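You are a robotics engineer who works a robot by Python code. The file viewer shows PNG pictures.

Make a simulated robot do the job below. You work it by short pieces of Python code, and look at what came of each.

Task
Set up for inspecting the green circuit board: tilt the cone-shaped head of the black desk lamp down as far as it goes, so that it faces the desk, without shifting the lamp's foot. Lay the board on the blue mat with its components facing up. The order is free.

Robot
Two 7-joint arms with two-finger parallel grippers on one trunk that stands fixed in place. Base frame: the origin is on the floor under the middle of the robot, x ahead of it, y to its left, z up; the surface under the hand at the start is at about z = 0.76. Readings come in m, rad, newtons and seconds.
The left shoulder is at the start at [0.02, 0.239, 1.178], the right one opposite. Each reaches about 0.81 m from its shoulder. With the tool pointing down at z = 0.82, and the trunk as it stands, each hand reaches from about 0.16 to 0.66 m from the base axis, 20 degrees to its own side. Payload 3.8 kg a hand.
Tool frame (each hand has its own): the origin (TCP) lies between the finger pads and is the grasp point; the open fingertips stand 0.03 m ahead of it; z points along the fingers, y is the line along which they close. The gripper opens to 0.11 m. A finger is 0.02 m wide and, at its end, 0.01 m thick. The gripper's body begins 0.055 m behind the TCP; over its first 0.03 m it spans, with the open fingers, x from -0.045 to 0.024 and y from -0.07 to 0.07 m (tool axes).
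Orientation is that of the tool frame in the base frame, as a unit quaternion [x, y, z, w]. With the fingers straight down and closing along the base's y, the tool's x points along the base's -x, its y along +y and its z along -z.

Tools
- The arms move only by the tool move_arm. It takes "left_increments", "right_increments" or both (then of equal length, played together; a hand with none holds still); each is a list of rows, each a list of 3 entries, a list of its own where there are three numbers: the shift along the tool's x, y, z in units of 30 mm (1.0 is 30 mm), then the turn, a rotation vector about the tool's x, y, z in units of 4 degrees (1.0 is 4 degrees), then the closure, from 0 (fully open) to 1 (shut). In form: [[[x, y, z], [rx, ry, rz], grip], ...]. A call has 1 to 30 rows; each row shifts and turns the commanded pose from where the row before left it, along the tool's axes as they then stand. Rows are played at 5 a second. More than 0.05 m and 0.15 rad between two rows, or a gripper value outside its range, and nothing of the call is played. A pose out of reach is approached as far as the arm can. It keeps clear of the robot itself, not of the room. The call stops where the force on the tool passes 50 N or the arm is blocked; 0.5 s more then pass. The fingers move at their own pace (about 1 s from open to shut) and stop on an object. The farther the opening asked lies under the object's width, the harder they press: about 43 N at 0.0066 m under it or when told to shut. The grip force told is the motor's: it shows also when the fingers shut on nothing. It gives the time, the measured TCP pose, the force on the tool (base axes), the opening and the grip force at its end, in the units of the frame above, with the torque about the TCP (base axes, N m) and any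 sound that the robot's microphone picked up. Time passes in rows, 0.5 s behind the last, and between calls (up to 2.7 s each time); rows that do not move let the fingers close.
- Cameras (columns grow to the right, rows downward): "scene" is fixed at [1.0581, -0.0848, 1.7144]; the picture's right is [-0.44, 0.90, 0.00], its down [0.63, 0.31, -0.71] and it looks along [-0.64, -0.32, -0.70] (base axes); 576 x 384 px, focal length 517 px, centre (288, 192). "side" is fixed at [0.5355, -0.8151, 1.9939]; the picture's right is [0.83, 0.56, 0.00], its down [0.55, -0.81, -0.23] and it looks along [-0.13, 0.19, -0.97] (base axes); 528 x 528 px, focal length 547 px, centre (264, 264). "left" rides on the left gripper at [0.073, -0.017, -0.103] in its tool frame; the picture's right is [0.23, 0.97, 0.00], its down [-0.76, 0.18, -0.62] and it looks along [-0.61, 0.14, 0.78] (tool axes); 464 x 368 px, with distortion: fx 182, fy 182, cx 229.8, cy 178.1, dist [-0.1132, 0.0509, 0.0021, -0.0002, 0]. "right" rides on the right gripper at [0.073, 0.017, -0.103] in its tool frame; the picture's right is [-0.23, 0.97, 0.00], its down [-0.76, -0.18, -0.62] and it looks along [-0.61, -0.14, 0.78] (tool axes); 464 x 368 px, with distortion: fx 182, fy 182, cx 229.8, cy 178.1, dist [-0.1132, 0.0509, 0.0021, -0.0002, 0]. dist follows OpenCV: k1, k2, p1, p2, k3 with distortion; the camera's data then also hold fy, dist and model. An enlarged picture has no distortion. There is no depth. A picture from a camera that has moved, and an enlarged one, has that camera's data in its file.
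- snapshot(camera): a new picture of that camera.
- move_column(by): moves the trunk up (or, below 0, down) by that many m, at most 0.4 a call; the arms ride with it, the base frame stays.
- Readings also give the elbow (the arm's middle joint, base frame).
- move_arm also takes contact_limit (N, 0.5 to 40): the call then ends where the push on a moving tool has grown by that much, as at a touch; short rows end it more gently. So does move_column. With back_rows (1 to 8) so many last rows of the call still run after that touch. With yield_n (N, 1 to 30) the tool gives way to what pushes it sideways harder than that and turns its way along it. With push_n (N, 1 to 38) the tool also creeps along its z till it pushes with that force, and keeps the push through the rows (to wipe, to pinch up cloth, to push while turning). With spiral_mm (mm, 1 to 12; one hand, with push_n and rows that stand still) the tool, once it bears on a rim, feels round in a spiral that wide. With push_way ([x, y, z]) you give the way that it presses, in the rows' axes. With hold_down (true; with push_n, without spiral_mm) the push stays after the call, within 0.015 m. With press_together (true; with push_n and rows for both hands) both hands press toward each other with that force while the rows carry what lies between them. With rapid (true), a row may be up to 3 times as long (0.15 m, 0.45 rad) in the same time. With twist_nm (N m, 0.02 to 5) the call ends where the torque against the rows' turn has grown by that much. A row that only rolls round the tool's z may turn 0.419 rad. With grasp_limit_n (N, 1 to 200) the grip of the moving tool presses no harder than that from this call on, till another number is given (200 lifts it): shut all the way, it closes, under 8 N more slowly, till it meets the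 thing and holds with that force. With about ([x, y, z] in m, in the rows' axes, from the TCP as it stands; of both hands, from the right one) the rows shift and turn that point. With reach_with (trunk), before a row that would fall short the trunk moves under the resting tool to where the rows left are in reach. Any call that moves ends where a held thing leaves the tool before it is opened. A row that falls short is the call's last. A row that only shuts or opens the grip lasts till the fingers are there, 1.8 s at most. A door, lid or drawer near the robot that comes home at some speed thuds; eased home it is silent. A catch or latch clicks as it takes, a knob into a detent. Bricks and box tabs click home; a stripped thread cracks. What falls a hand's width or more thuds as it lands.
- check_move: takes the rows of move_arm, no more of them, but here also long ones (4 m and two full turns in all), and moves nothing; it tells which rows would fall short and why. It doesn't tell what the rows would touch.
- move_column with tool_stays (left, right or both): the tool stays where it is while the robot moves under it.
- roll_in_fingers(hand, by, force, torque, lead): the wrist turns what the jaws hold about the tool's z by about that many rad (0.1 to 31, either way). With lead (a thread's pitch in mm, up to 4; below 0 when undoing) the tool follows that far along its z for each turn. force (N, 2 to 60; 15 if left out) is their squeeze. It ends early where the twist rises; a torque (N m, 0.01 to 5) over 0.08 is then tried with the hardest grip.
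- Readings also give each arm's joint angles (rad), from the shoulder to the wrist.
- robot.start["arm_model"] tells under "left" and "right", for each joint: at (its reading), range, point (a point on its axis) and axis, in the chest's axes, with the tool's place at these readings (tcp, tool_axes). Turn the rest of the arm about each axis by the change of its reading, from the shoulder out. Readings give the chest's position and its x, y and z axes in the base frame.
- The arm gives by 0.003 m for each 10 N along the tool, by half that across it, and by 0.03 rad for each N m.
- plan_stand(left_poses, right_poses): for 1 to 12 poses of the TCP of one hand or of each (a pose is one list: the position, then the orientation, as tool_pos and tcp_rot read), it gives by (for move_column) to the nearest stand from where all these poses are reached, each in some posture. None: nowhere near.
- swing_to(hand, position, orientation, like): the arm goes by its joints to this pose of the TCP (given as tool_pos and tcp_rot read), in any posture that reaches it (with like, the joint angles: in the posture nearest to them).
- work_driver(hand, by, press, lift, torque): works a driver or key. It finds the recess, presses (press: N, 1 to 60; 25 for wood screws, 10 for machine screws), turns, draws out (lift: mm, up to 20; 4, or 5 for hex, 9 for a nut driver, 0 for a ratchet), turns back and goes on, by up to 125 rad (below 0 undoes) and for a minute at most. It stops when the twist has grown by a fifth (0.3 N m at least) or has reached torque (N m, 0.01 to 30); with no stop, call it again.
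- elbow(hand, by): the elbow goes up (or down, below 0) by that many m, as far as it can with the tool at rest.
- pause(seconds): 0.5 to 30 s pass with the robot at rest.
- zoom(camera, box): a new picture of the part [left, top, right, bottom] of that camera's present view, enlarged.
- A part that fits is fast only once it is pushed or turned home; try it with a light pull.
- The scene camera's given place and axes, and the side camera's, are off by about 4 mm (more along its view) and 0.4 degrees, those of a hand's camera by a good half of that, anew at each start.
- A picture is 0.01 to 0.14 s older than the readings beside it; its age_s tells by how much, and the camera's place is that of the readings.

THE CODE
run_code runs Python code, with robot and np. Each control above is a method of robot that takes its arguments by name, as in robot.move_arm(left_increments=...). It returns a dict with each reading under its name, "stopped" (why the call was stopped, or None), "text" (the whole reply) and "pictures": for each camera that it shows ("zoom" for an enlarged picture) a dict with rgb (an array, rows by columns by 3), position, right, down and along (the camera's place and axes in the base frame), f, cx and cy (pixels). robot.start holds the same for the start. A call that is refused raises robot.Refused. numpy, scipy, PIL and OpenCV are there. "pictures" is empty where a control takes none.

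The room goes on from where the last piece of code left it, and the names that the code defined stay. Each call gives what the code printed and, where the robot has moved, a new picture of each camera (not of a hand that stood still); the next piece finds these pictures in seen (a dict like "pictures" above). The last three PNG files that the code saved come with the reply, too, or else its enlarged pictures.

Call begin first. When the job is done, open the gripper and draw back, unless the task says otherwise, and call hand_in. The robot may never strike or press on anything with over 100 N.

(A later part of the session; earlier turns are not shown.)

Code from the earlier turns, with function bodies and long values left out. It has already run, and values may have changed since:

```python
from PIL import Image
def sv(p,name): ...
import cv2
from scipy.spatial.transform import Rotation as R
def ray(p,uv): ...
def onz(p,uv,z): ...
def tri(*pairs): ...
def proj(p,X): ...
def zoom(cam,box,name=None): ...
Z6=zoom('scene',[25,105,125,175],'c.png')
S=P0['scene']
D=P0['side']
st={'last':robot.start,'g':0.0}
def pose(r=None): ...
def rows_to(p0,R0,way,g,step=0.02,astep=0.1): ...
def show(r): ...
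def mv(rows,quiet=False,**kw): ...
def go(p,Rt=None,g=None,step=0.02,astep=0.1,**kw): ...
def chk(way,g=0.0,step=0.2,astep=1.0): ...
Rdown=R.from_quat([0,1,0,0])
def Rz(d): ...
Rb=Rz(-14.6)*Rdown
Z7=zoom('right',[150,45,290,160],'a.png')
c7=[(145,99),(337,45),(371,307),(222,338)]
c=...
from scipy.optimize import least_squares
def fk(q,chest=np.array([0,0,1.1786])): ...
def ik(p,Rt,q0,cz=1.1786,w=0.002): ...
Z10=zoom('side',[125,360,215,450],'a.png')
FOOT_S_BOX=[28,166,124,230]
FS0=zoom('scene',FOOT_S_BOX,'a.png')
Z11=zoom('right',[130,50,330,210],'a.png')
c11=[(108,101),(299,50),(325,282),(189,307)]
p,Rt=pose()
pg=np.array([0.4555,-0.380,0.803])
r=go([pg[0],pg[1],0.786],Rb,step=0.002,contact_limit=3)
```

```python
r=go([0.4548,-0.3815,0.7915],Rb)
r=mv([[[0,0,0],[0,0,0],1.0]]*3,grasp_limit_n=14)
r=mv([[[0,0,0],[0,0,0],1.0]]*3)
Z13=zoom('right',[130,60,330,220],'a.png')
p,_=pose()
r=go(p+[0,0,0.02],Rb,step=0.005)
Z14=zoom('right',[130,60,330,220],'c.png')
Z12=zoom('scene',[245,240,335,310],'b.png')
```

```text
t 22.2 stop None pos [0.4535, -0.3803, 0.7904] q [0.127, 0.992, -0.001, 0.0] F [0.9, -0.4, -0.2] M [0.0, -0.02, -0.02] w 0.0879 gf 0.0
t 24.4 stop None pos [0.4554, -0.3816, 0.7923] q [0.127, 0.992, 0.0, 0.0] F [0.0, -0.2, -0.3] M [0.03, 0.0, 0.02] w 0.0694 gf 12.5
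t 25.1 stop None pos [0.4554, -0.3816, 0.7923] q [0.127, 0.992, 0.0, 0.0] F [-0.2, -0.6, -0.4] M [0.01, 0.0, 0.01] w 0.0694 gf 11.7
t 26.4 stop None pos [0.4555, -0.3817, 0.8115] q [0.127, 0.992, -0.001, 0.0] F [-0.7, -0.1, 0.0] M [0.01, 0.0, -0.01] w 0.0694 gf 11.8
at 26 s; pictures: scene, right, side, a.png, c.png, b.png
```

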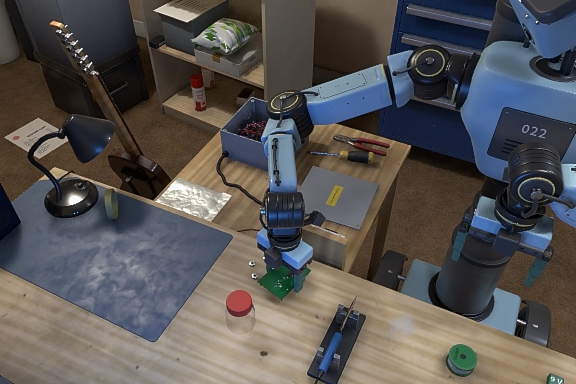

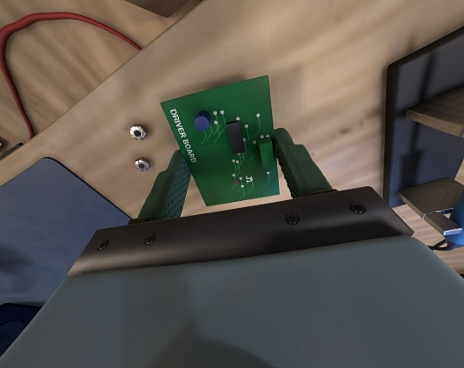

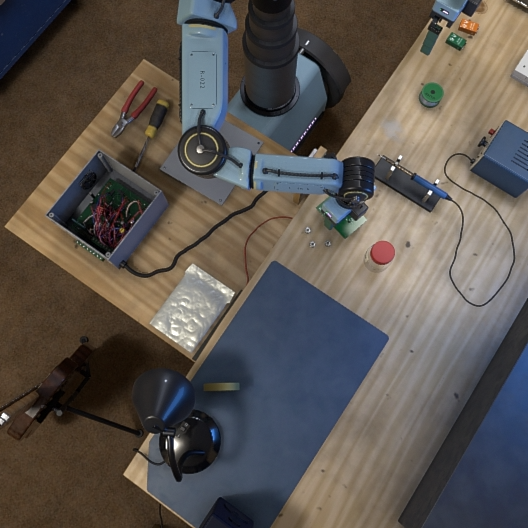

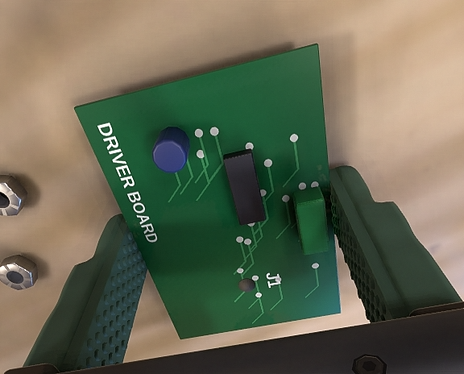

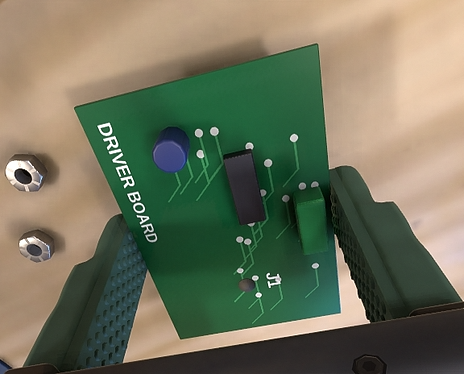

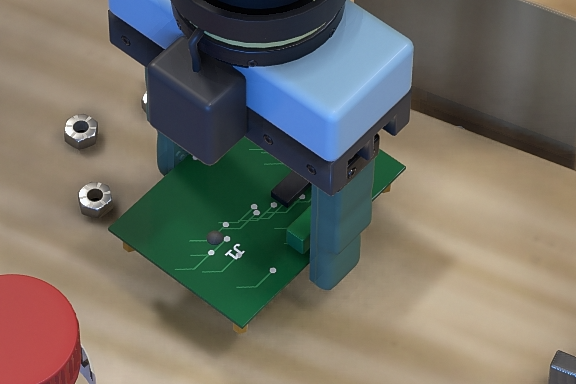

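```python
pp=np.array([0.472,-0.648,0.0])
print(chk([([0.455,-0.382,0.89],Rb),(pp+[0,0,0.89],Rdown),(pp+[0,0,0.79],Rdown)],g=1.0,step=0.03))
r=go([0.455,-0.382,0.89],Rb,step=0.012)
r=go(pp+[0,0,0.88],Rdown,step=0.015)
print(r['right_joint angles'],r['right_elbow'],r['chest position'])
```

```text
every row is in reach
t 28.2 stop None pos [0.4554, -0.3817, 0.8906] q [0.127, 0.992, 0.0, 0.0] F [0.5, 0.2, -0.5] M [0.0, 0.0, -0.01] w 0.0694 gf 11.8
t 32.2 stop None pos [0.4706, -0.6485, 0.8781] q [0.0, 1.0, 0.0, 0.001] F [0.4, -0.2, -0.3] M [-0.03, -0.02, 0.04] w 0.0694 gf 11.9
[1.271, 0.988, -0.927, 0.613, 1.159, -1.651, -0.447] [0.2135, -0.494, 1.0574] [-0.0012, -0.0, 1.0963]
at 32 s; pictures: scene, right, side
```

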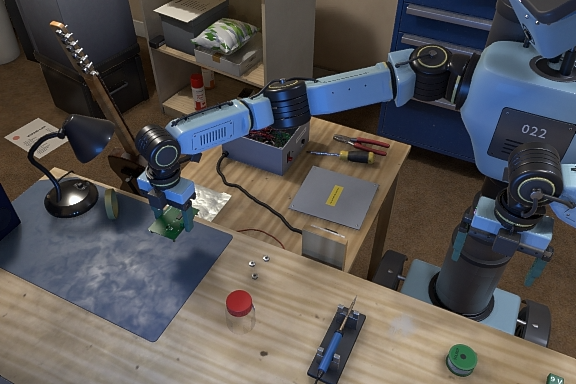

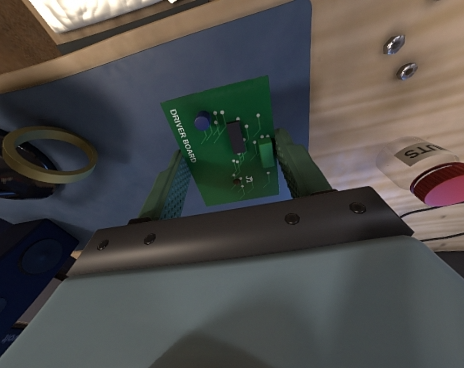

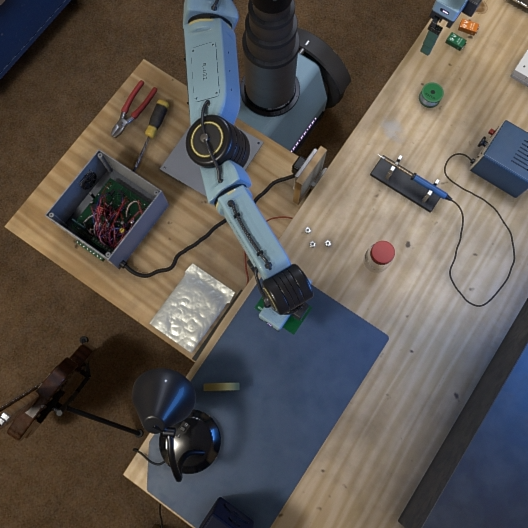

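```python
r=go(pp+[0,0,0.808],Rdown,step=0.01)
r=go(pp+[0,0,0.789],Rdown,step=0.0015,contact_limit=2.5)
r=robot.pause(seconds=1); show(r)
Z14=zoom('right',[130,60,330,220],'c.png')
Z12=zoom('scene',[130,200,240,280],'b.png')
```

```text
t 34.7 stop None pos [0.4709, -0.6477, 0.8075] q [0.001, 1.0, 0.0, 0.0] F [0.3, -0.5, -1.1] M [-0.03, 0.03, -0.01] w 0.0694 gf 12.2
t 37.5 stop stopped in row 12 (right hand): the force on the tool changed by as much as was asked; the commanded pose now lies on the row's line, as far along as the tool got pos [0.4726, -0.6472, 0.7939] q [0.001, 1.0, 0.0, 0.001] F [0.2, -0.5, -0.8] M [0.01, -0.02, -0.02] w 0.0694 gf 12.0
t 38.5 stop None pos [0.4726, -0.6473, 0.7939] q [0.001, 1.0, 0.0, 0.001] F [0.0, 0.2, -0.4] M [-0.02, 0.02, 0.02] w 0.0694 gf 11.8
at 38 s; pictures: scene, right, side, c.png, b.png
```

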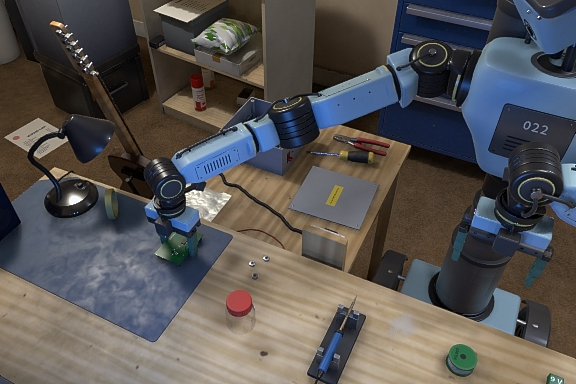

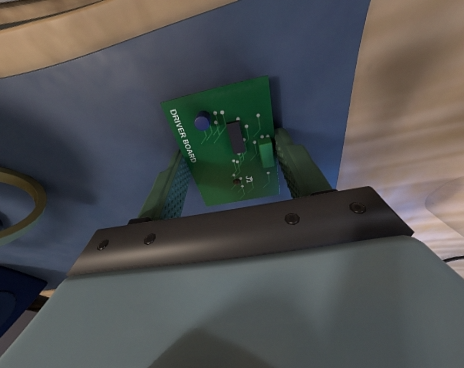

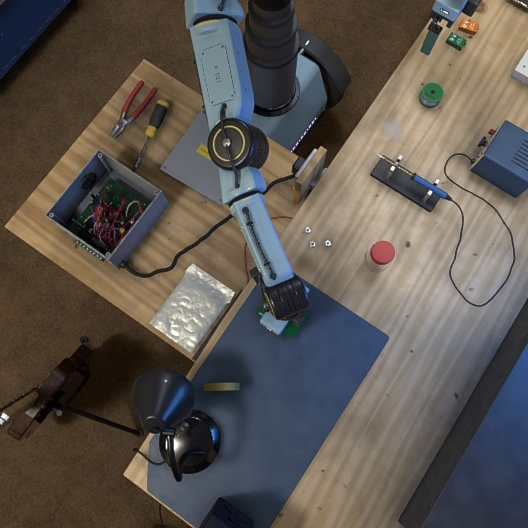

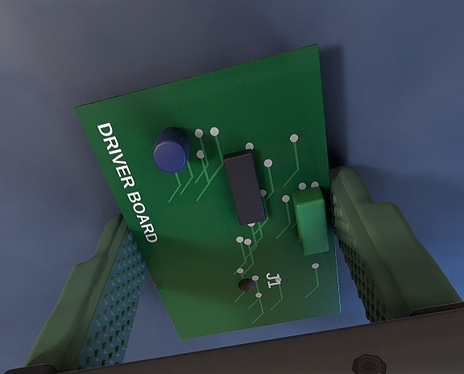

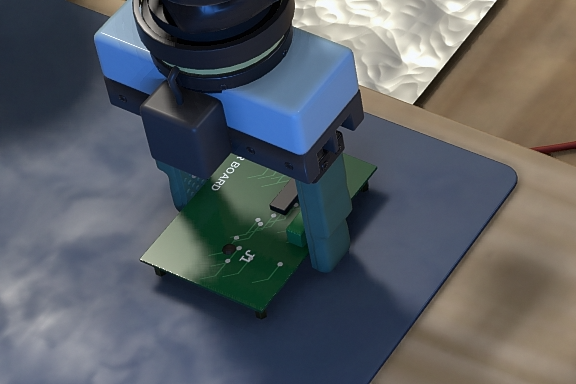

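```python
r=mv([[[0,0,0],[0,0,0],0.15]]*4)
p,_=pose()
r=go([p[0],p[1],0.85],Rdown,step=0.008)
r=go([0.44,-0.62,0.95],Rdown)
Z12=zoom('scene',[130,200,240,280],'b.png')
```

```text
t 39.6 stop None pos [0.4726, -0.6474, 0.7939] q [0.001, 1.0, 0.003, -0.001] F [-0.2, -0.5, 0.3] M [0.01, 0.03, 0.01] w 0.0933 gf 0.1
t 41.6 stop None pos [0.4725, -0.6482, 0.8513] q [0.001, 1.0, -0.001, 0.001] F [0.1, -0.6, 0.3] M [0.03, -0.01, 0.02] w 0.0933 gf 0.1
t 43.3 stop None pos [0.4401, -0.619, 0.9506] q [0.001, 1.0, 0.0, 0.001] F [-0.5, 0.4, 0.7] M [-0.03, 0.02, -0.03] w 0.0933 gf 0.0
at 43 s; pictures: scene, right, side, b.png
```

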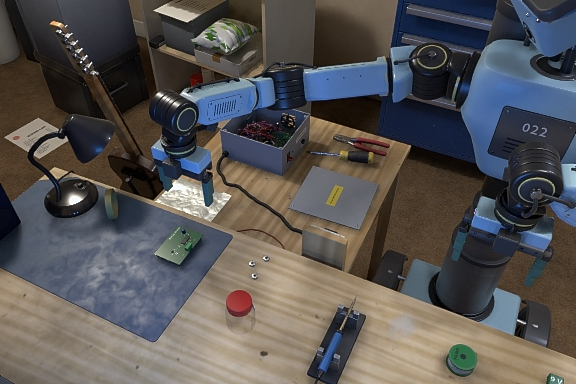

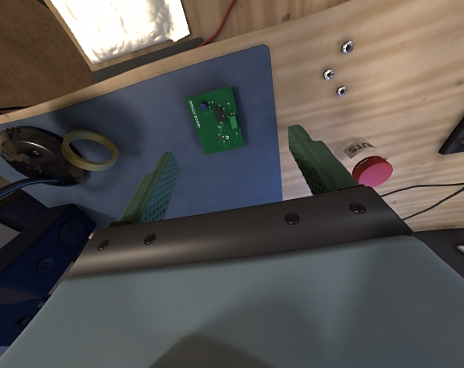

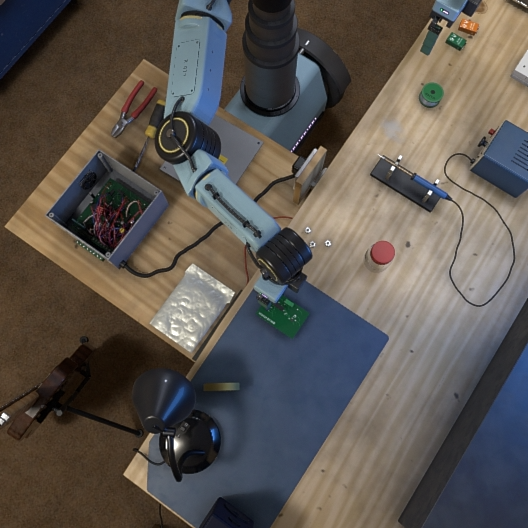

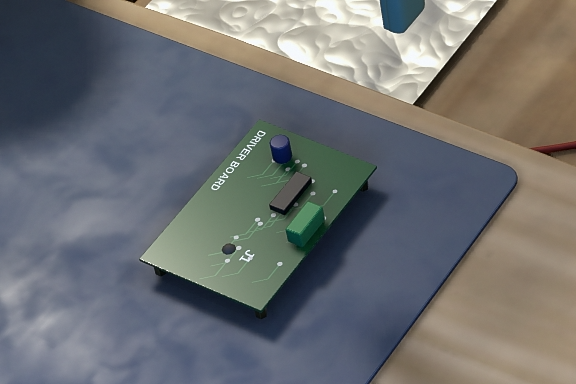

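```python
def aim(az,pitch,roll):
    # tool z toward azimuth az, pitched down by pitch; roll 0 = camera underneath, 180 = camera on top
    return Rz(az)*R.from_euler('y',-(90-pitch),degrees=True)*Rdown*R.from_euler('z',roll,degrees=True)
for roll in (0,90,-90): print(roll, aim(-60,0,roll).as_matrix().T.round(2).tolist())
qn=np.array(st['last']['right_joint angles']); cz=st['last']['chest position'][2]; print(qn,cz)
for roll in (0,90,-90,150,-150,180):
  for p,pt in (([0.36,-0.70,1.02],20),([0.38,-0.86,1.06],10),([0.39,-0.88,0.88],20)):
    q0=qn.copy(); q0[6]=np.clip(qn[6]-np.radians(roll),-2.9,2.9)
    q,e,P=ik(np.array(p),aim(-60,pt,roll),q0,cz); print(roll,p,q.round(2),round(e,4),P[3])
```

```text
0 [[-0.0, 0.0, -1.0], [0.87, 0.5, 0.0], [0.5, -0.87, -0.0]]
90 [[0.87, 0.5, -0.0], [0.0, -0.0, 1.0], [0.5, -0.87, -0.0]]
-90 [[-0.87, -0.5, -0.0], [0.0, 0.0, -1.0], [0.5, -0.87, -0.0]]
[ 1.169  1.147 -0.738  1.037  1.178 -1.871 -0.237] 1.1
0 [0.36, -0.7, 1.02] [ 1.24  1.82 -1.35  1.95  0.36 -1.17  1.57] 0.0 [-0.0256 -0.5586  1.1227]
0 [0.38, -0.86, 1.06] [ 1.12  1.67 -1.21  1.29  0.26 -0.68  1.46] 0.0 [ 0.0205 -0.5624  1.1115]
0 [0.39, -0.88, 0.88] [ 0.3   0.93  0.45  0.91  0.09 -0.54  0.54] 0.0 [ 0.0993 -0.5046  0.9329]
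90 [0.36, -0.7, 1.02] [ 0.73  1.88 -0.98  1.95  0.39 -1.11 -2.98] 0.0 [-0.0169 -0.5536  1.1662]
90 [0.38, -0.86, 1.06] [ 0.29  1.78 -0.6   1.29  0.26 -0.63 -2.98] 0.0 [ 0.0294 -0.5579  1.1543]
90 [0.39, -0.88, 0.88] [ 0.83  1.42 -1.27  0.91  0.17 -0.45 -2.94] 0.0 [ 0.0824 -0.5534  1.0554]
-90 [0.36, -0.7, 1.02] [ 0.74  1.88 -0.99  1.95  0.39 -1.11  0.16] 0.0 [-0.0173 -0.5538  1.1651]
-90 [0.38, -0.86, 1.06] [ 0.77  1.69 -0.92  1.29  0.26 -0.67 -0.04] 0.0 [ 0.0219 -0.5617  1.1236]
-90 [0.39, -0.88, 0.88] [ 0.83  1.42 -1.27  0.91  0.17 -0.45  0.2 ] 0.0 [ 0.0823 -0.5534  1.0554]
150 [0.36, -0.7, 1.02] [ 1.1   1.83 -1.25  1.95  0.37 -1.16 -2.06] 0.0 [-0.0242 -0.5579  1.1332]
150 [0.38, -0.86, 1.06] [ 1.03  1.67 -1.13  1.29  0.26 -0.67 -2.19] 0.0 [ 0.0208 -0.5623  1.1143]
150 [0.39, -0.88, 0.88] [ 0.49  1.39 -0.78  0.91  0.18 -0.47 -2.06] 0.0 [ 0.0761 -0.5519  1.0393]
-150 [0.36, -0.7, 1.02] [ 1.02  0.06  1.19  1.95 -0.38 -1.14  2.98] 0.0 [ 0.2987 -0.2845  0.9415]
-150 [0.38, -0.86, 1.06] [ 1.08  0.51  1.17  1.29 -0.17 -0.79  2.98] 0.0 [ 0.2614 -0.4207  0.9838]
-150 [0.39, -0.88, 0.88] [ 0.89  0.57  1.34  0.91 -0.11 -0.53  2.98] 0.0 [ 0.2232 -0.4365  0.9436]
180 [0.36, -0.7, 1.02] [ 1.17  1.82 -1.31  1.95  0.36 -1.16 -1.56] 0.0 [-0.0251 -0.5583  1.1273]
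180 [0.38, -0.86, 1.06] [ 1.08  1.67 -1.17  1.29  0.26 -0.68 -1.67] 0.0 [ 0.0206 -0.5624  1.1127]
180 [0.39, -0.88, 0.88] [ 0.2   1.09  0.17  0.91  0.14 -0.52 -2.25] 0.0 [ 0.0781 -0.5265  0.9632]
at 43 s; pictures: none, as the robot has not moved
```

```python
print('guitar head',tri((S,(88,68)),(D,(4,417))), 'floor pts',onz(D,(85,340),0.03),onz(S,(140,175),0.3))
way=[([0.36,-0.60,1.02],aim(-60,50,-110)),([0.32,-0.66,1.03],aim(-60,5,-180))]
print(chk(way,step=0.03,astep=0.14))
p0,R0=pose(); rows=rows_to(p0,R0,way,0.15,0.02,0.1); print(len(rows))
```

```text
guitar head (array([ 0.1772, -1.1198,  0.9664]), [0.0079, 0.0079]) floor pts [-0.0955 -1.0235  0.03  ] [-0.0556 -1.2993  0.3   ]
every row is in reach
27
at 43 s; pictures: scene, side
```

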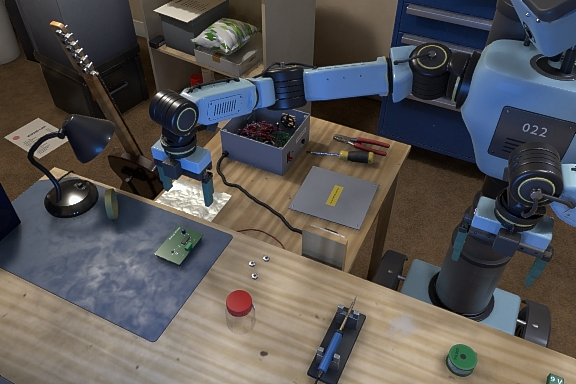

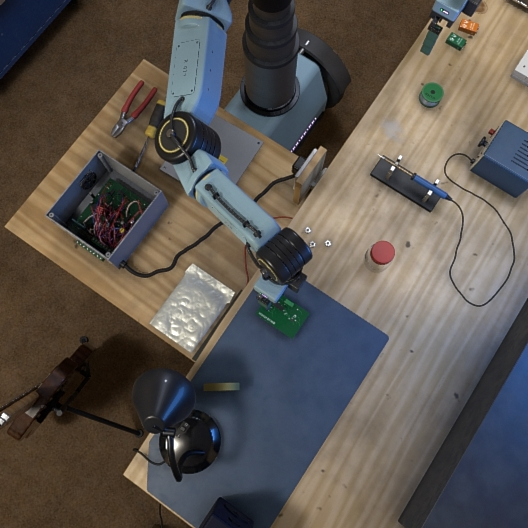

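```python
r=mv(rows); print(r['right_joint angles'],r['right_elbow'],r['chest position'])
```

```text
t 49.1 stop None pos [0.3208, -0.661, 1.0291] q [0.64, -0.366, 0.585, 0.338] F [-0.4, -0.9, -0.2] M [0.01, -0.03, 0.0] w 0.0933 gf 0.1
[0.717, 1.958, -1.152, 2.199, -0.012, -1.333, -1.098] [-0.0369, -0.5453, 1.1824] [0.0001, 0.0002, 1.1029]
at 49 s; pictures: scene, right, side
```

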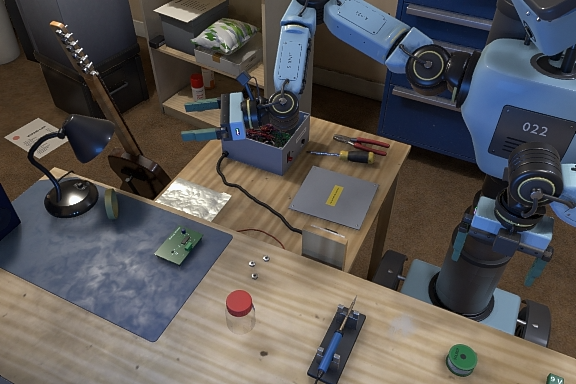

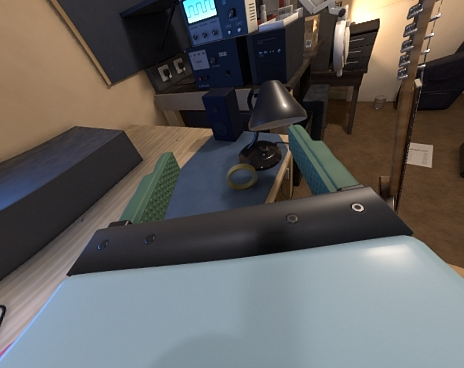

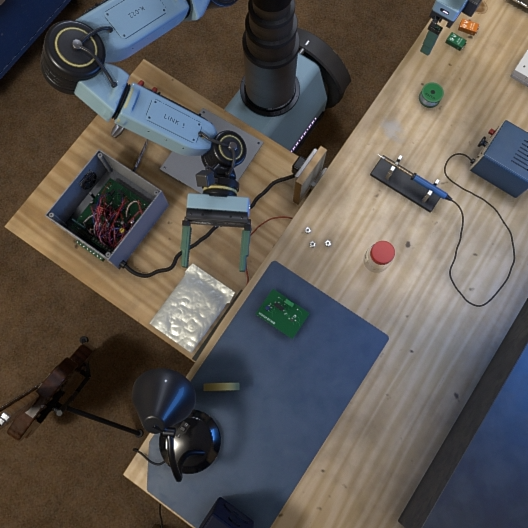

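```python
V1=zoom('right',[220,65,330,175],'a.png')
r=go([0.29,-0.75,1.03],aim(-60,5,-180))
V2f=r['pictures']['right']
c=proj(V2f,[0.42,-0.93,0.93])[0]; print(c)
V2=zoom('right',[c[0]-65,c[1]-60,c[0]+65,c[1]+60],'b.png')
way=[([0.47,-0.76,0.99],aim(-80,5,-180))]
print(chk(way,step=0.03,astep=0.14))
```

```text
t 50.5 stop None pos [0.291, -0.7494, 1.0301] q [0.641, -0.366, 0.584, 0.338] F [0.5, 0.1, 0.8] M [0.0, 0.01, 0.02] w 0.0933 gf 0.1
Traceback (most recent call last):
  File "code21", line 4, in <module>
    V2f=r['pictures']['right']
        ~~~~~~~~~~~~~^^^^^^^^^
KeyError: 'right'
at 51 s; pictures: scene, right, side, a.png
```

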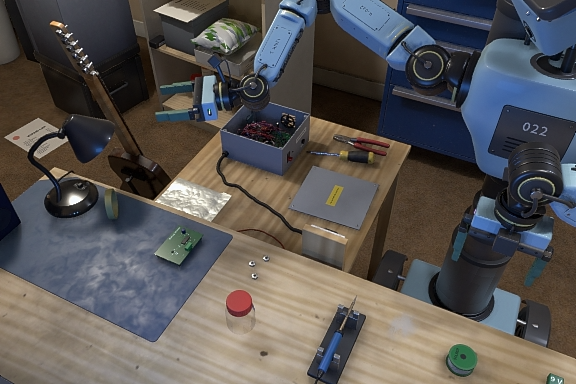

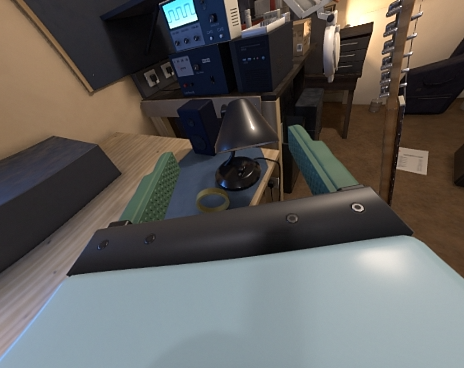

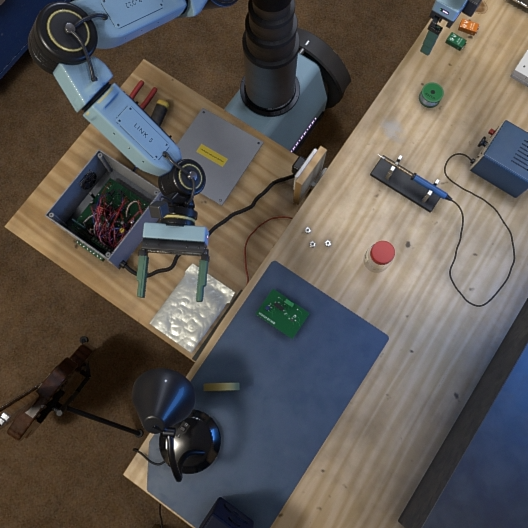

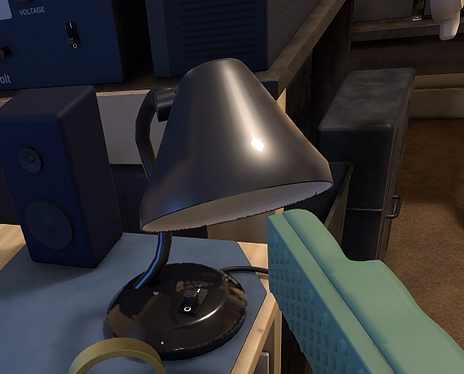

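```python
V2=zoom('right',[190,88,310,196],'a.png')
way=[([0.42,-0.72,1.03],aim(-60,5,-200)),([0.54,-0.80,1.02],aim(-62,5,-240))]
print(chk(way,step=0.03,astep=0.14))
p0,R0=pose(); rows=rows_to(p0,R0,way,0.15,0.02,0.1); print(len(rows))
qn=np.array(st['last']['right_joint angles'])
for p,Rt in way:
    q,e,P=ik(np.array(p),Rt,qn,1.1);qn=q; print(q.round(2),e,P[3],P[5])
```

```text
every row is in reach
15
[ 0.83  1.64 -1.04  1.75  0.01 -1.16 -1.73] 1.525046533112259e-06 [ 0.0328 -0.5622  1.1087] [ 0.3254 -0.5561  1.0466]
[ 1.23  1.14 -1.22  0.87 -0.07 -0.79 -2.63] 2.7506894339645197e-06 [ 0.175  -0.5198  1.0567] [ 0.4512 -0.6329  1.0366]
at 51 s; pictures: scene, side, a.png
```

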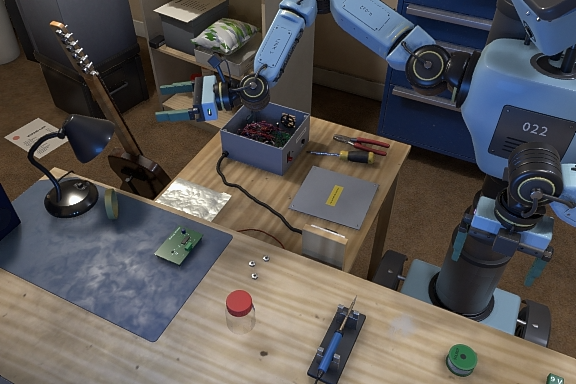

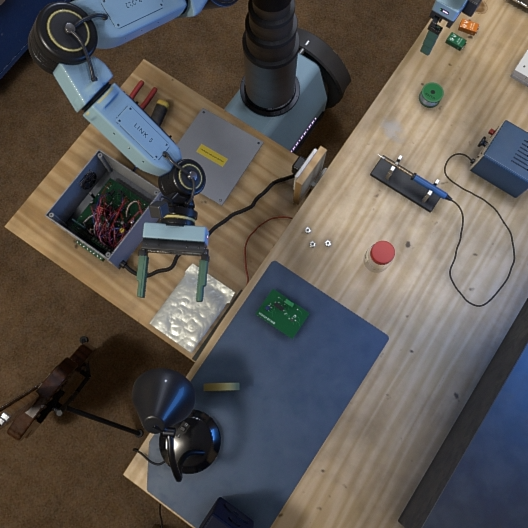

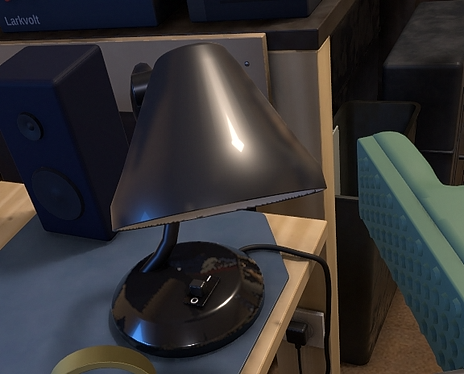

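```python
r=mv(rows)
V3f=robot.snapshot(camera='right')['pictures']['right']
c=proj(V3f,[0.43,-0.95,0.92])[0]; print(c)
V3=zoom('right',[c[0]-70,c[1]-60,c[0]+70,c[1]+60],'a.png')
```

```text
t 54.0 stop None pos [0.5395, -0.8004, 1.0217] q [0.737, -0.017, 0.328, 0.591] F [0.3, 1.0, 0.7] M [-0.03, 0.0, -0.01] w 0.0933 gf 0.0
[256.3091 225.9582]
at 54 s; pictures: scene, right, side, a.png
```

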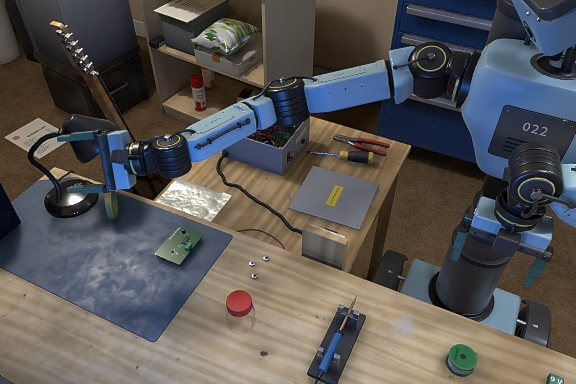

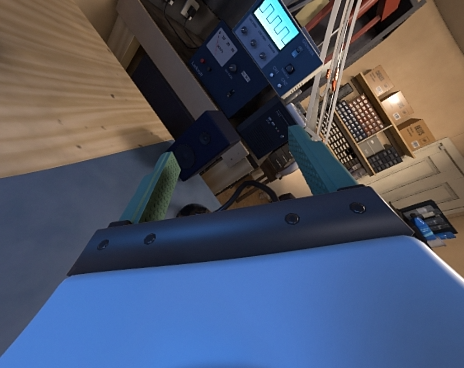

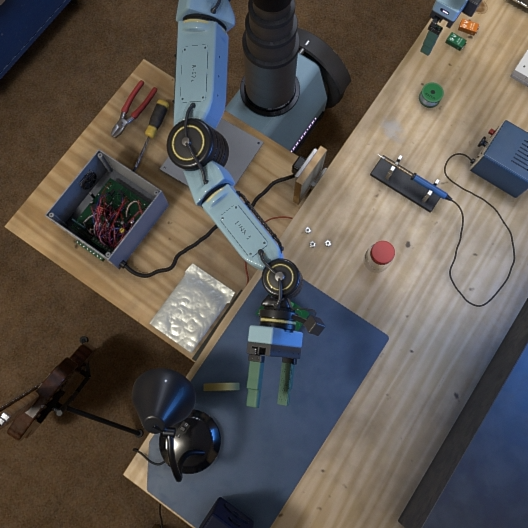

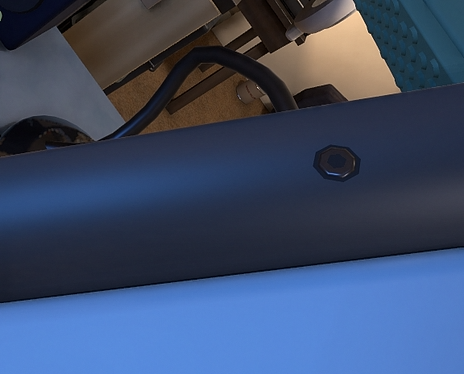

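```python
way=[([0.50,-0.785,1.03],aim(-88,10,-230))]
print(chk(way,step=0.03,astep=0.14))
r=go(*way[0])
V3f=robot.snapshot(camera='right')['pictures']['right']
c=proj(V3f,[0.43,-0.95,0.92])[0]; print(c)
V3=zoom('right',[c[0]-70,c[1]-60,c[0]+70,c[1]+60],'a.png')
```

```text
every row is in reach
t 55.7 stop None pos [0.4989, -0.7842, 1.0302] q [0.725, -0.249, 0.231, 0.599] F [-0.5, -0.7, -0.4] M [0.03, 0.01, 0.0] w 0.0933 gf 0.1
[236.096  160.9627]
at 56 s; pictures: scene, right, side, a.png
```

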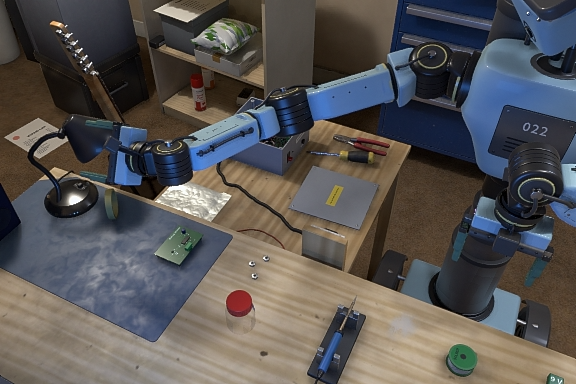

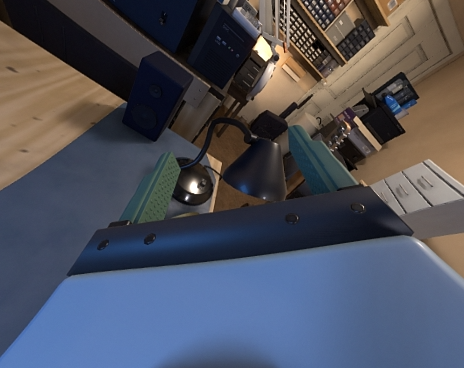

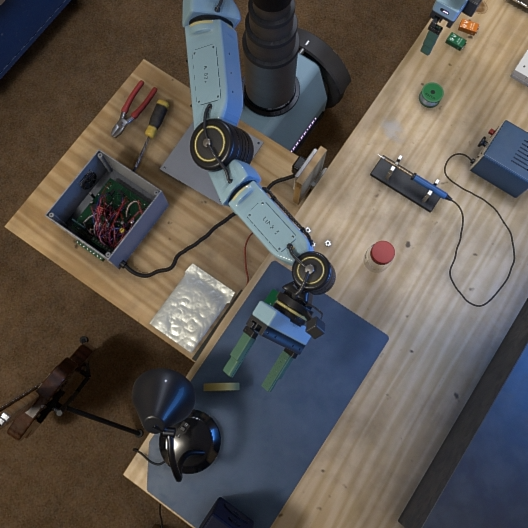

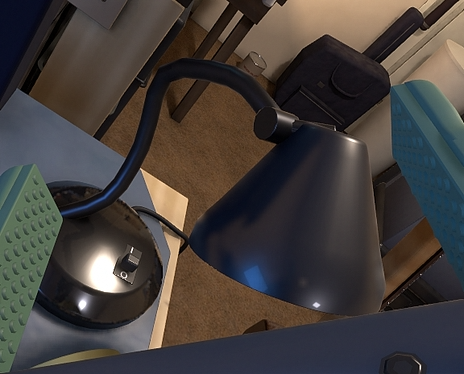

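```python
from PIL import ImageDraw
OUT={'V1':(V1,[(140,225),(141,205),(150,178),(178,88),(190,68),(215,60),(238,60),(250,70),(290,122),(322,160),(333,184),(145,232),(200,227),(260,215),(310,197)]),
'V2':(V2,[(111,231),(112,205),(125,165),(145,100),(158,60),(175,47),(205,43),(225,48),(240,65),(280,120),(315,162),(326,187)]),
'V3':(V3,[(189,243),(200,222),(240,180),(275,147),(335,131),(362,142),(369,160),(378,230),(385,285),(215,268),(260,292),(310,308),(350,314)]),
'Z6':(Z6,[(275,50),(350,64),(450,79),(490,93),(508,115),(505,145),(490,185),(460,228),(420,270),(380,303),(340,320),(320,313),(295,280),(270,230),(240,170),(235,85),(255,58)]),
'Z10':(Z10,[(205,48),(130,65),(75,110),(45,170),(39,220),(55,280),(80,335),(108,398),(130,423),(165,432),(290,383),(350,350),(390,308),(412,250),(410,195),(385,135),(335,88),(270,57)])}
th=np.linspace(0,2*np.pi,90,endpoint=False)
def axes(az,el):
    a=np.array([np.cos(az)*np.cos(el),np.sin(az)*np.cos(el),-np.sin(el)]);h=np.array([np.sin(az),-np.cos(az),0]);u=np.cross(h,a); return a,h,u
def circles(x):
    c=x[:3];a,h,u=axes(x[3],x[4]);L,r0,r1,s2,r2=x[5:10]
    return [c+a*s+r*(np.outer(np.cos(th),h)+np.outer(np.sin(th),u)) for s,r in ((0,r0),(L,r1),(L-s2,r2))]
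def sdist(pts2,uv):
    hull=cv2.convexHull(pts2.astype(np.float32))[:,0].astype(float)
    a=hull;b=np.roll(hull,-1,0);e=b-a;n=np.stack([e[:,1],-e[:,0]],1);n/=np.linalg.norm(n,axis=1)[:,None]+1e-12
    if np.mean(((a-a.mean(0))*n).sum(1))<0:n=-n
    ok=np.linalg.norm(e,axis=1)>0.05
    return np.max(np.array(uv)@n[ok].T-(a*n).sum(1)[ok],1)
def res(x):
    C=np.vstack(circles(x));o=[]
    for k,(p,uv) in OUT.items():
        off={'Z6':x[10:12],'Z10':x[12:14]}.get(k,np.zeros(2))
        o+=list(sdist(proj(p,C)+off,uv))
    return np.r_[o,x[10:14]*0.05]
x0=np.r_[0.42,-0.97,0.99,np.radians(115),np.radians(50),0.1,0.025,0.065,0.015,0.06,0,0,0,0]
s=least_squares(res,x0,diff_step=1e-3,x_scale=np.r_[[0.01]*3,0.1,0.1,[0.01]*5,[5]*4],loss='soft_l1'); X=s.x
print(X[:3],np.degrees(X[3:5]),X[5:],np.sqrt(np.mean(s.fun**2)))
offS=X[10:12].copy();offD=X[12:14].copy()
print('hinge near face',tri((V3,(267,123)),(Z6,np.array((212,168))-offS),(Z10,np.array((291,427))-offD)))
print('hinge far face', tri((V3,(291,123)),(Z10,np.array((226,423))-offD)))
def draw(p,C,off=(0,0),name='a.png',extra=None):
    im=Image.fromarray(p['rgb']).copy();d=ImageDraw.Draw(im)
    for c in C:
        for u,v in proj(p,c)+off: d.ellipse([u-1,v-1,u+1,v+1],fill='yellow')
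    if extra is not None:
        for u,v in proj(p,extra)+off: d.ellipse([u-2,v-2,u+2,v+2],fill='red')
    im.save(name)
draw(V3,circles(X),name='a.png');draw(Z6,circles(X),offS,'b.png');draw(V1,circles(X),name='c.png')
```

```text
[ 0.4058 -0.9727  0.9827] [119.4011  53.6165] [0.0882 0.0195 0.0607 0.0131 0.0603 0.     0.     0.     0.    ] 6.2888610949025345
hinge near face (array([ 0.4427, -0.9657,  0.9678]), [0.004, 0.0057, 0.0021])
hinge far face (array([ 0.4259, -0.974 ,  0.9687]), [0.0006, 0.0006])
at 56 s; pictures: a.png, b.png, c.png
```

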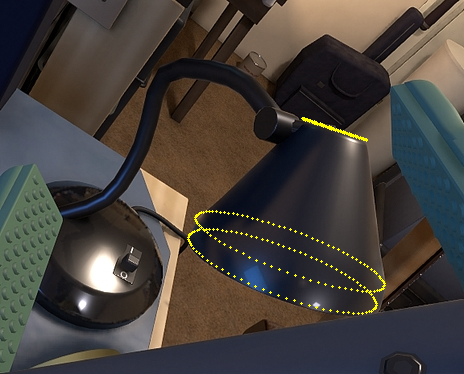

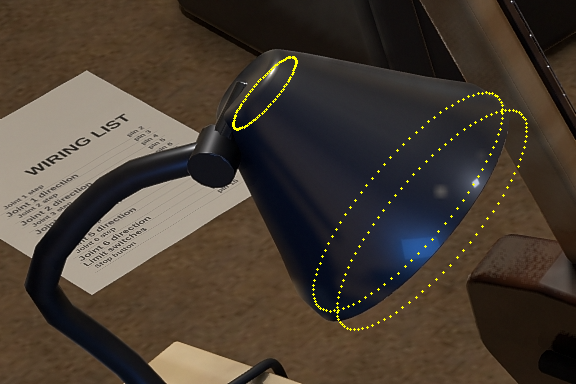

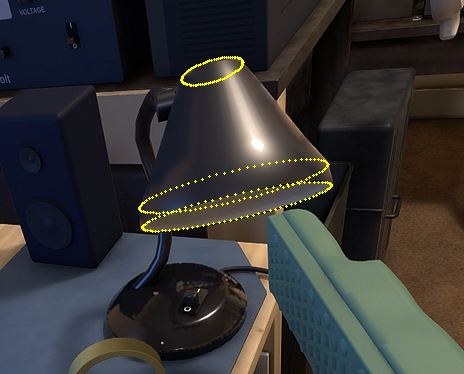

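```python
sc=np.r_[[0.001]*3,0.01,0.01,[0.001]*5,[1]*4]
def jac(f,sc):
    def J(x):
        f0=f(x); return np.stack([(f(x+np.eye(len(x))[i]*sc[i]*0.2)-f0)/(sc[i]*0.2) for i in range(len(x))],1)
    return J
s=least_squares(res,X,jac=jac(res,sc),x_scale=sc,loss='soft_l1'); X=s.x
print(X[:3],np.degrees(X[3:5]),X[5:],np.sqrt(np.mean(s.fun**2)))
offS=X[10:12].copy();offD=X[12:14].copy()
Hn,e=tri((V3,(267,123)),(Z6,np.array((212,168))-offS),(Z10,np.array((291,427))-offD));print('hinge near face',Hn,e)
Hf,e=tri((V3,(291,123)),(Z10,np.array((226,423))-offD));print('far',Hf,e)
print('hinge az from side view',onz(Z10,(291,427),0.968)-onz(Z10,(226,423),0.968))
for a,b in (((246,395),(293,397)),((222,452),(285,458))):
    d=onz(Z10,b,0.968)-onz(Z10,a,0.968); print(np.degrees(np.arctan2(d[1],d[0])))
a,h,u=axes(X[3],X[4]); print(a,h,u)
print('hinge in cone axes',np.array([a,h,u])@(Hn-X[:3]))
draw(V3,circles(X),name='a.png');draw(Z6,circles(X),offS,'b.png');draw(Z10,circles(X),offD,name='c.png')
```

```text
[ 0.4053 -0.9698  0.983 ] [119.5225  53.5092] [  0.0875   0.0193   0.0612   0.0112   0.0604 -21.9266  -8.9419  -4.6705
   8.957 ] 1.308479609702776
hinge near face [ 0.442  -0.9612  0.9667] [0.0005, 0.0008, 0.0004]
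far [ 0.4263 -0.9711  0.97  ] [0.0013, 0.0013]
hinge az from side view [0.0172 0.0102 0.    ]
31.86783838696294
29.01917273816808
[-0.293   0.5175 -0.804 ] [0.8702 0.4928 0.    ] [-0.3962  0.6996  0.5947]
hinge in cone axes [ 0.0068  0.0361 -0.0182]
at 56 s; pictures: a.png, b.png, c.png
```

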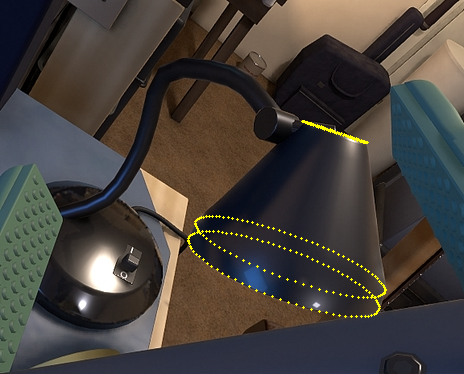

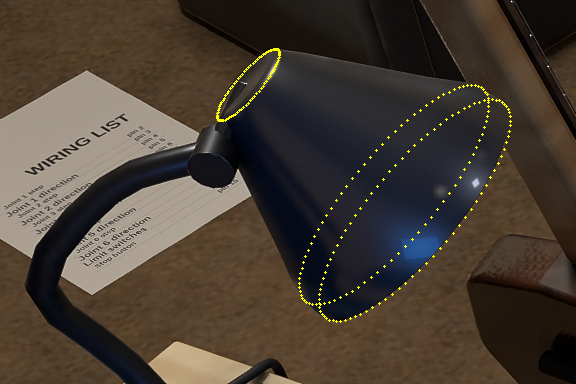

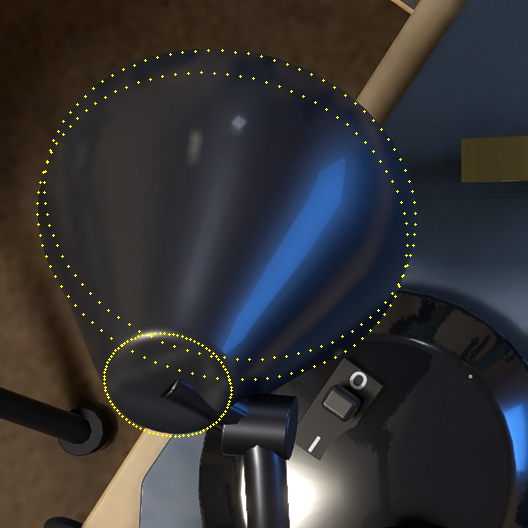

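```python
a0,hx,u0=axes(X[3],X[4]); H0=Hn-hx*((Hn-X[:3])@hx); print(H0)
def Rh(d): return R.from_rotvec(-hx*np.radians(d))
print('check down',Rh(36.5).apply(a0))
sC=0.065; rC=X[6]+(X[9]-X[6])*sC/(X[5]-X[8]); C0=X[:3]+a0*sC+u0*rC
al=np.arctan2(X[9]-X[6],X[5]-X[8]); n0=-np.sin(al)*a0+np.cos(al)*u0
Rp=aim(-60.5,28,-180); ct=np.array([-0.008,0,0.029])
def tcp_at(d,off=0.0): return H0+Rh(d).apply(C0+n0*off-H0)-Rp.apply(ct)
for d in (0,20,36,50,65): print(d,tcp_at(d),Rh(d).apply(n0))
pre=tcp_at(0,0.03)
way=[([0.40,-0.74,1.06],aim(-70,20,-195)),(pre+[-0.02,0.04,0.03],Rp),(pre,Rp)]
print(chk(way+[(tcp_at(d),Rp) for d in (0,10,20,30,40,50,60)],step=0.05,astep=0.2))
p0,R0=pose(); rows=rows_to(p0,R0,way[:2],1.0,0.015,0.1); print(len(rows))
r=mv(rows); print(r['right_joint angles'],r['right_elbow'],r['chest position'])
```

```text
[ 0.4106 -0.979   0.9667]
check down [ 0.0001 -0.0001 -1.    ]
0 [ 0.354  -0.8792  0.9837] [-0.2101  0.371   0.9046]
20 [ 0.3574 -0.8851  0.9521] [-0.3499  0.6178  0.7042]
36 [ 0.3638 -0.8965  0.9298] [-0.432   0.7628  0.4812]
50 [ 0.3718 -0.9105  0.9138] [-0.4765  0.8414  0.2548]
65 [ 0.3821 -0.9287  0.9016] [-0.4928  0.8702 -0.0041]
every row is in reach
16
t 59.3 stop None pos [0.3291, -0.8287, 1.0412] q [0.74, -0.43, 0.445, 0.263] F [0.2, -0.6, -0.2] M [0.04, 0.0, 0.01] w 0.0393 gf 0.1
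[0.641, 1.911, -0.911, 1.477, 0.806, -0.703, -1.84] [-0.0176, -0.5526, 1.1834] [0.0003, 0.0003, 1.1029]
at 59 s; pictures: scene, right, side
```

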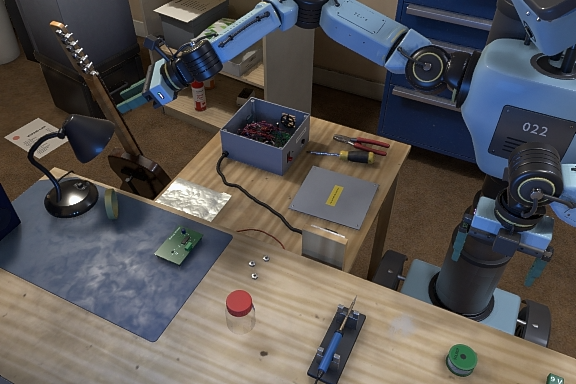

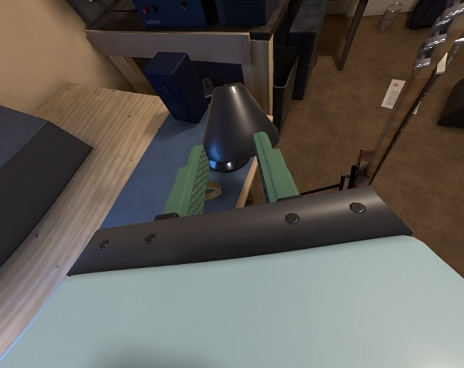

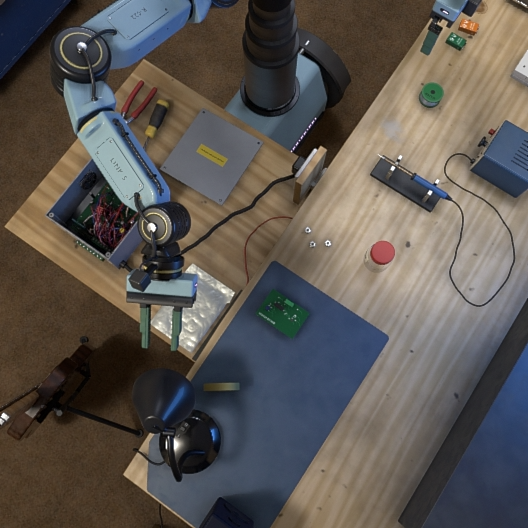

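```python
r=mv([[[0,0,0],[0,0,0],1.0]]*5)
r=go(tcp_at(0,0.015),Rp,step=0.008)
def gimg(p):
    g=cv2.cvtColor(p['rgb'],cv2.COLOR_RGB2GRAY).astype(np.float32); g=np.sqrt(g)
    return cv2.GaussianBlur(g,(0,0),1.2)-cv2.GaussianBlur(g,(0,0),6)
def track(p0,p1,box,m=30):
    a=gimg(p0);b=gimg(p1);x0,y0,x1,y1=box
    X0=max(0,x0-m);Y0=max(0,y0-m)
    c=cv2.matchTemplate(b[Y0:y1+m,X0:x1+m],a[y0:y1,x0:x1],cv2.TM_CCOEFF_NORMED)
    j,i=np.unravel_index(c.argmax(),c.shape); dx=dy=0
    if 0<i<c.shape[1]-1: dx=0.5*(c[j,i-1]-c[j,i+1])/(c[j,i-1]-2*c[j,i]+c[j,i+1])
    if 0<j<c.shape[0]-1: dy=0.5*(c[j-1,i]-c[j+1,i])/(c[j-1,i]-2*c[j,i]+c[j+1,i])
    return round(float(X0+i+dx-x0),1),round(float(Y0+j+dy-y0),1),round(float(c.max()),2)
def foot(name=None):
    p=zoom('scene',FOOT_S_BOX,name)
    print('foot px (0.45 mm each): switch',track(FS0,p,(268,95,358,150)),'left',track(FS0,p,(85,170,150,290)),'right',track(FS0,p,(370,100,440,230)),'neck',track(FS0,p,(120,50,210,170)),'tape',track(FS0,p,(450,125,550,330),20))
    return p
HB=[40,95,160,175]
def force(sec=1.5):
    r=robot.pause(seconds=sec); return np.array(r['right_force']),np.array(r['right_moment'])
F0,M0=force(3); print(F0,M0)
foot('a.png'); Hs=zoom('scene',HB,'b.png'); zoom('right',[170,60,310,200],'c.png');
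```

```text
t 62.5 stop None pos [0.3303, -0.8293, 1.0431] q [0.741, -0.431, 0.443, 0.262] F [-0.3, 0.3, -0.1] M [-0.02, -0.02, 0.0] w 0.0001 gf 33.7
t 64.8 stop None pos [0.3495, -0.8736, 0.9937] q [0.741, -0.433, 0.444, 0.258] F [-0.5, 0.2, -0.7] M [0.01, 0.0, 0.0] w 0.0001 gf 33.2
[0.2 0.5 0.4] [0.01 0.01 0.01]
foot px (0.45 mm each): switch (0.1, 0.0, 1.0) left (0.0, -0.0, 1.0) right (-0.0, 0.0, 0.99) neck (0.1, -0.0, 1.0) tape (0.2, -0.0, 0.98)
at 68 s; pictures: scene, right, side, a.png, b.png, c.png
```

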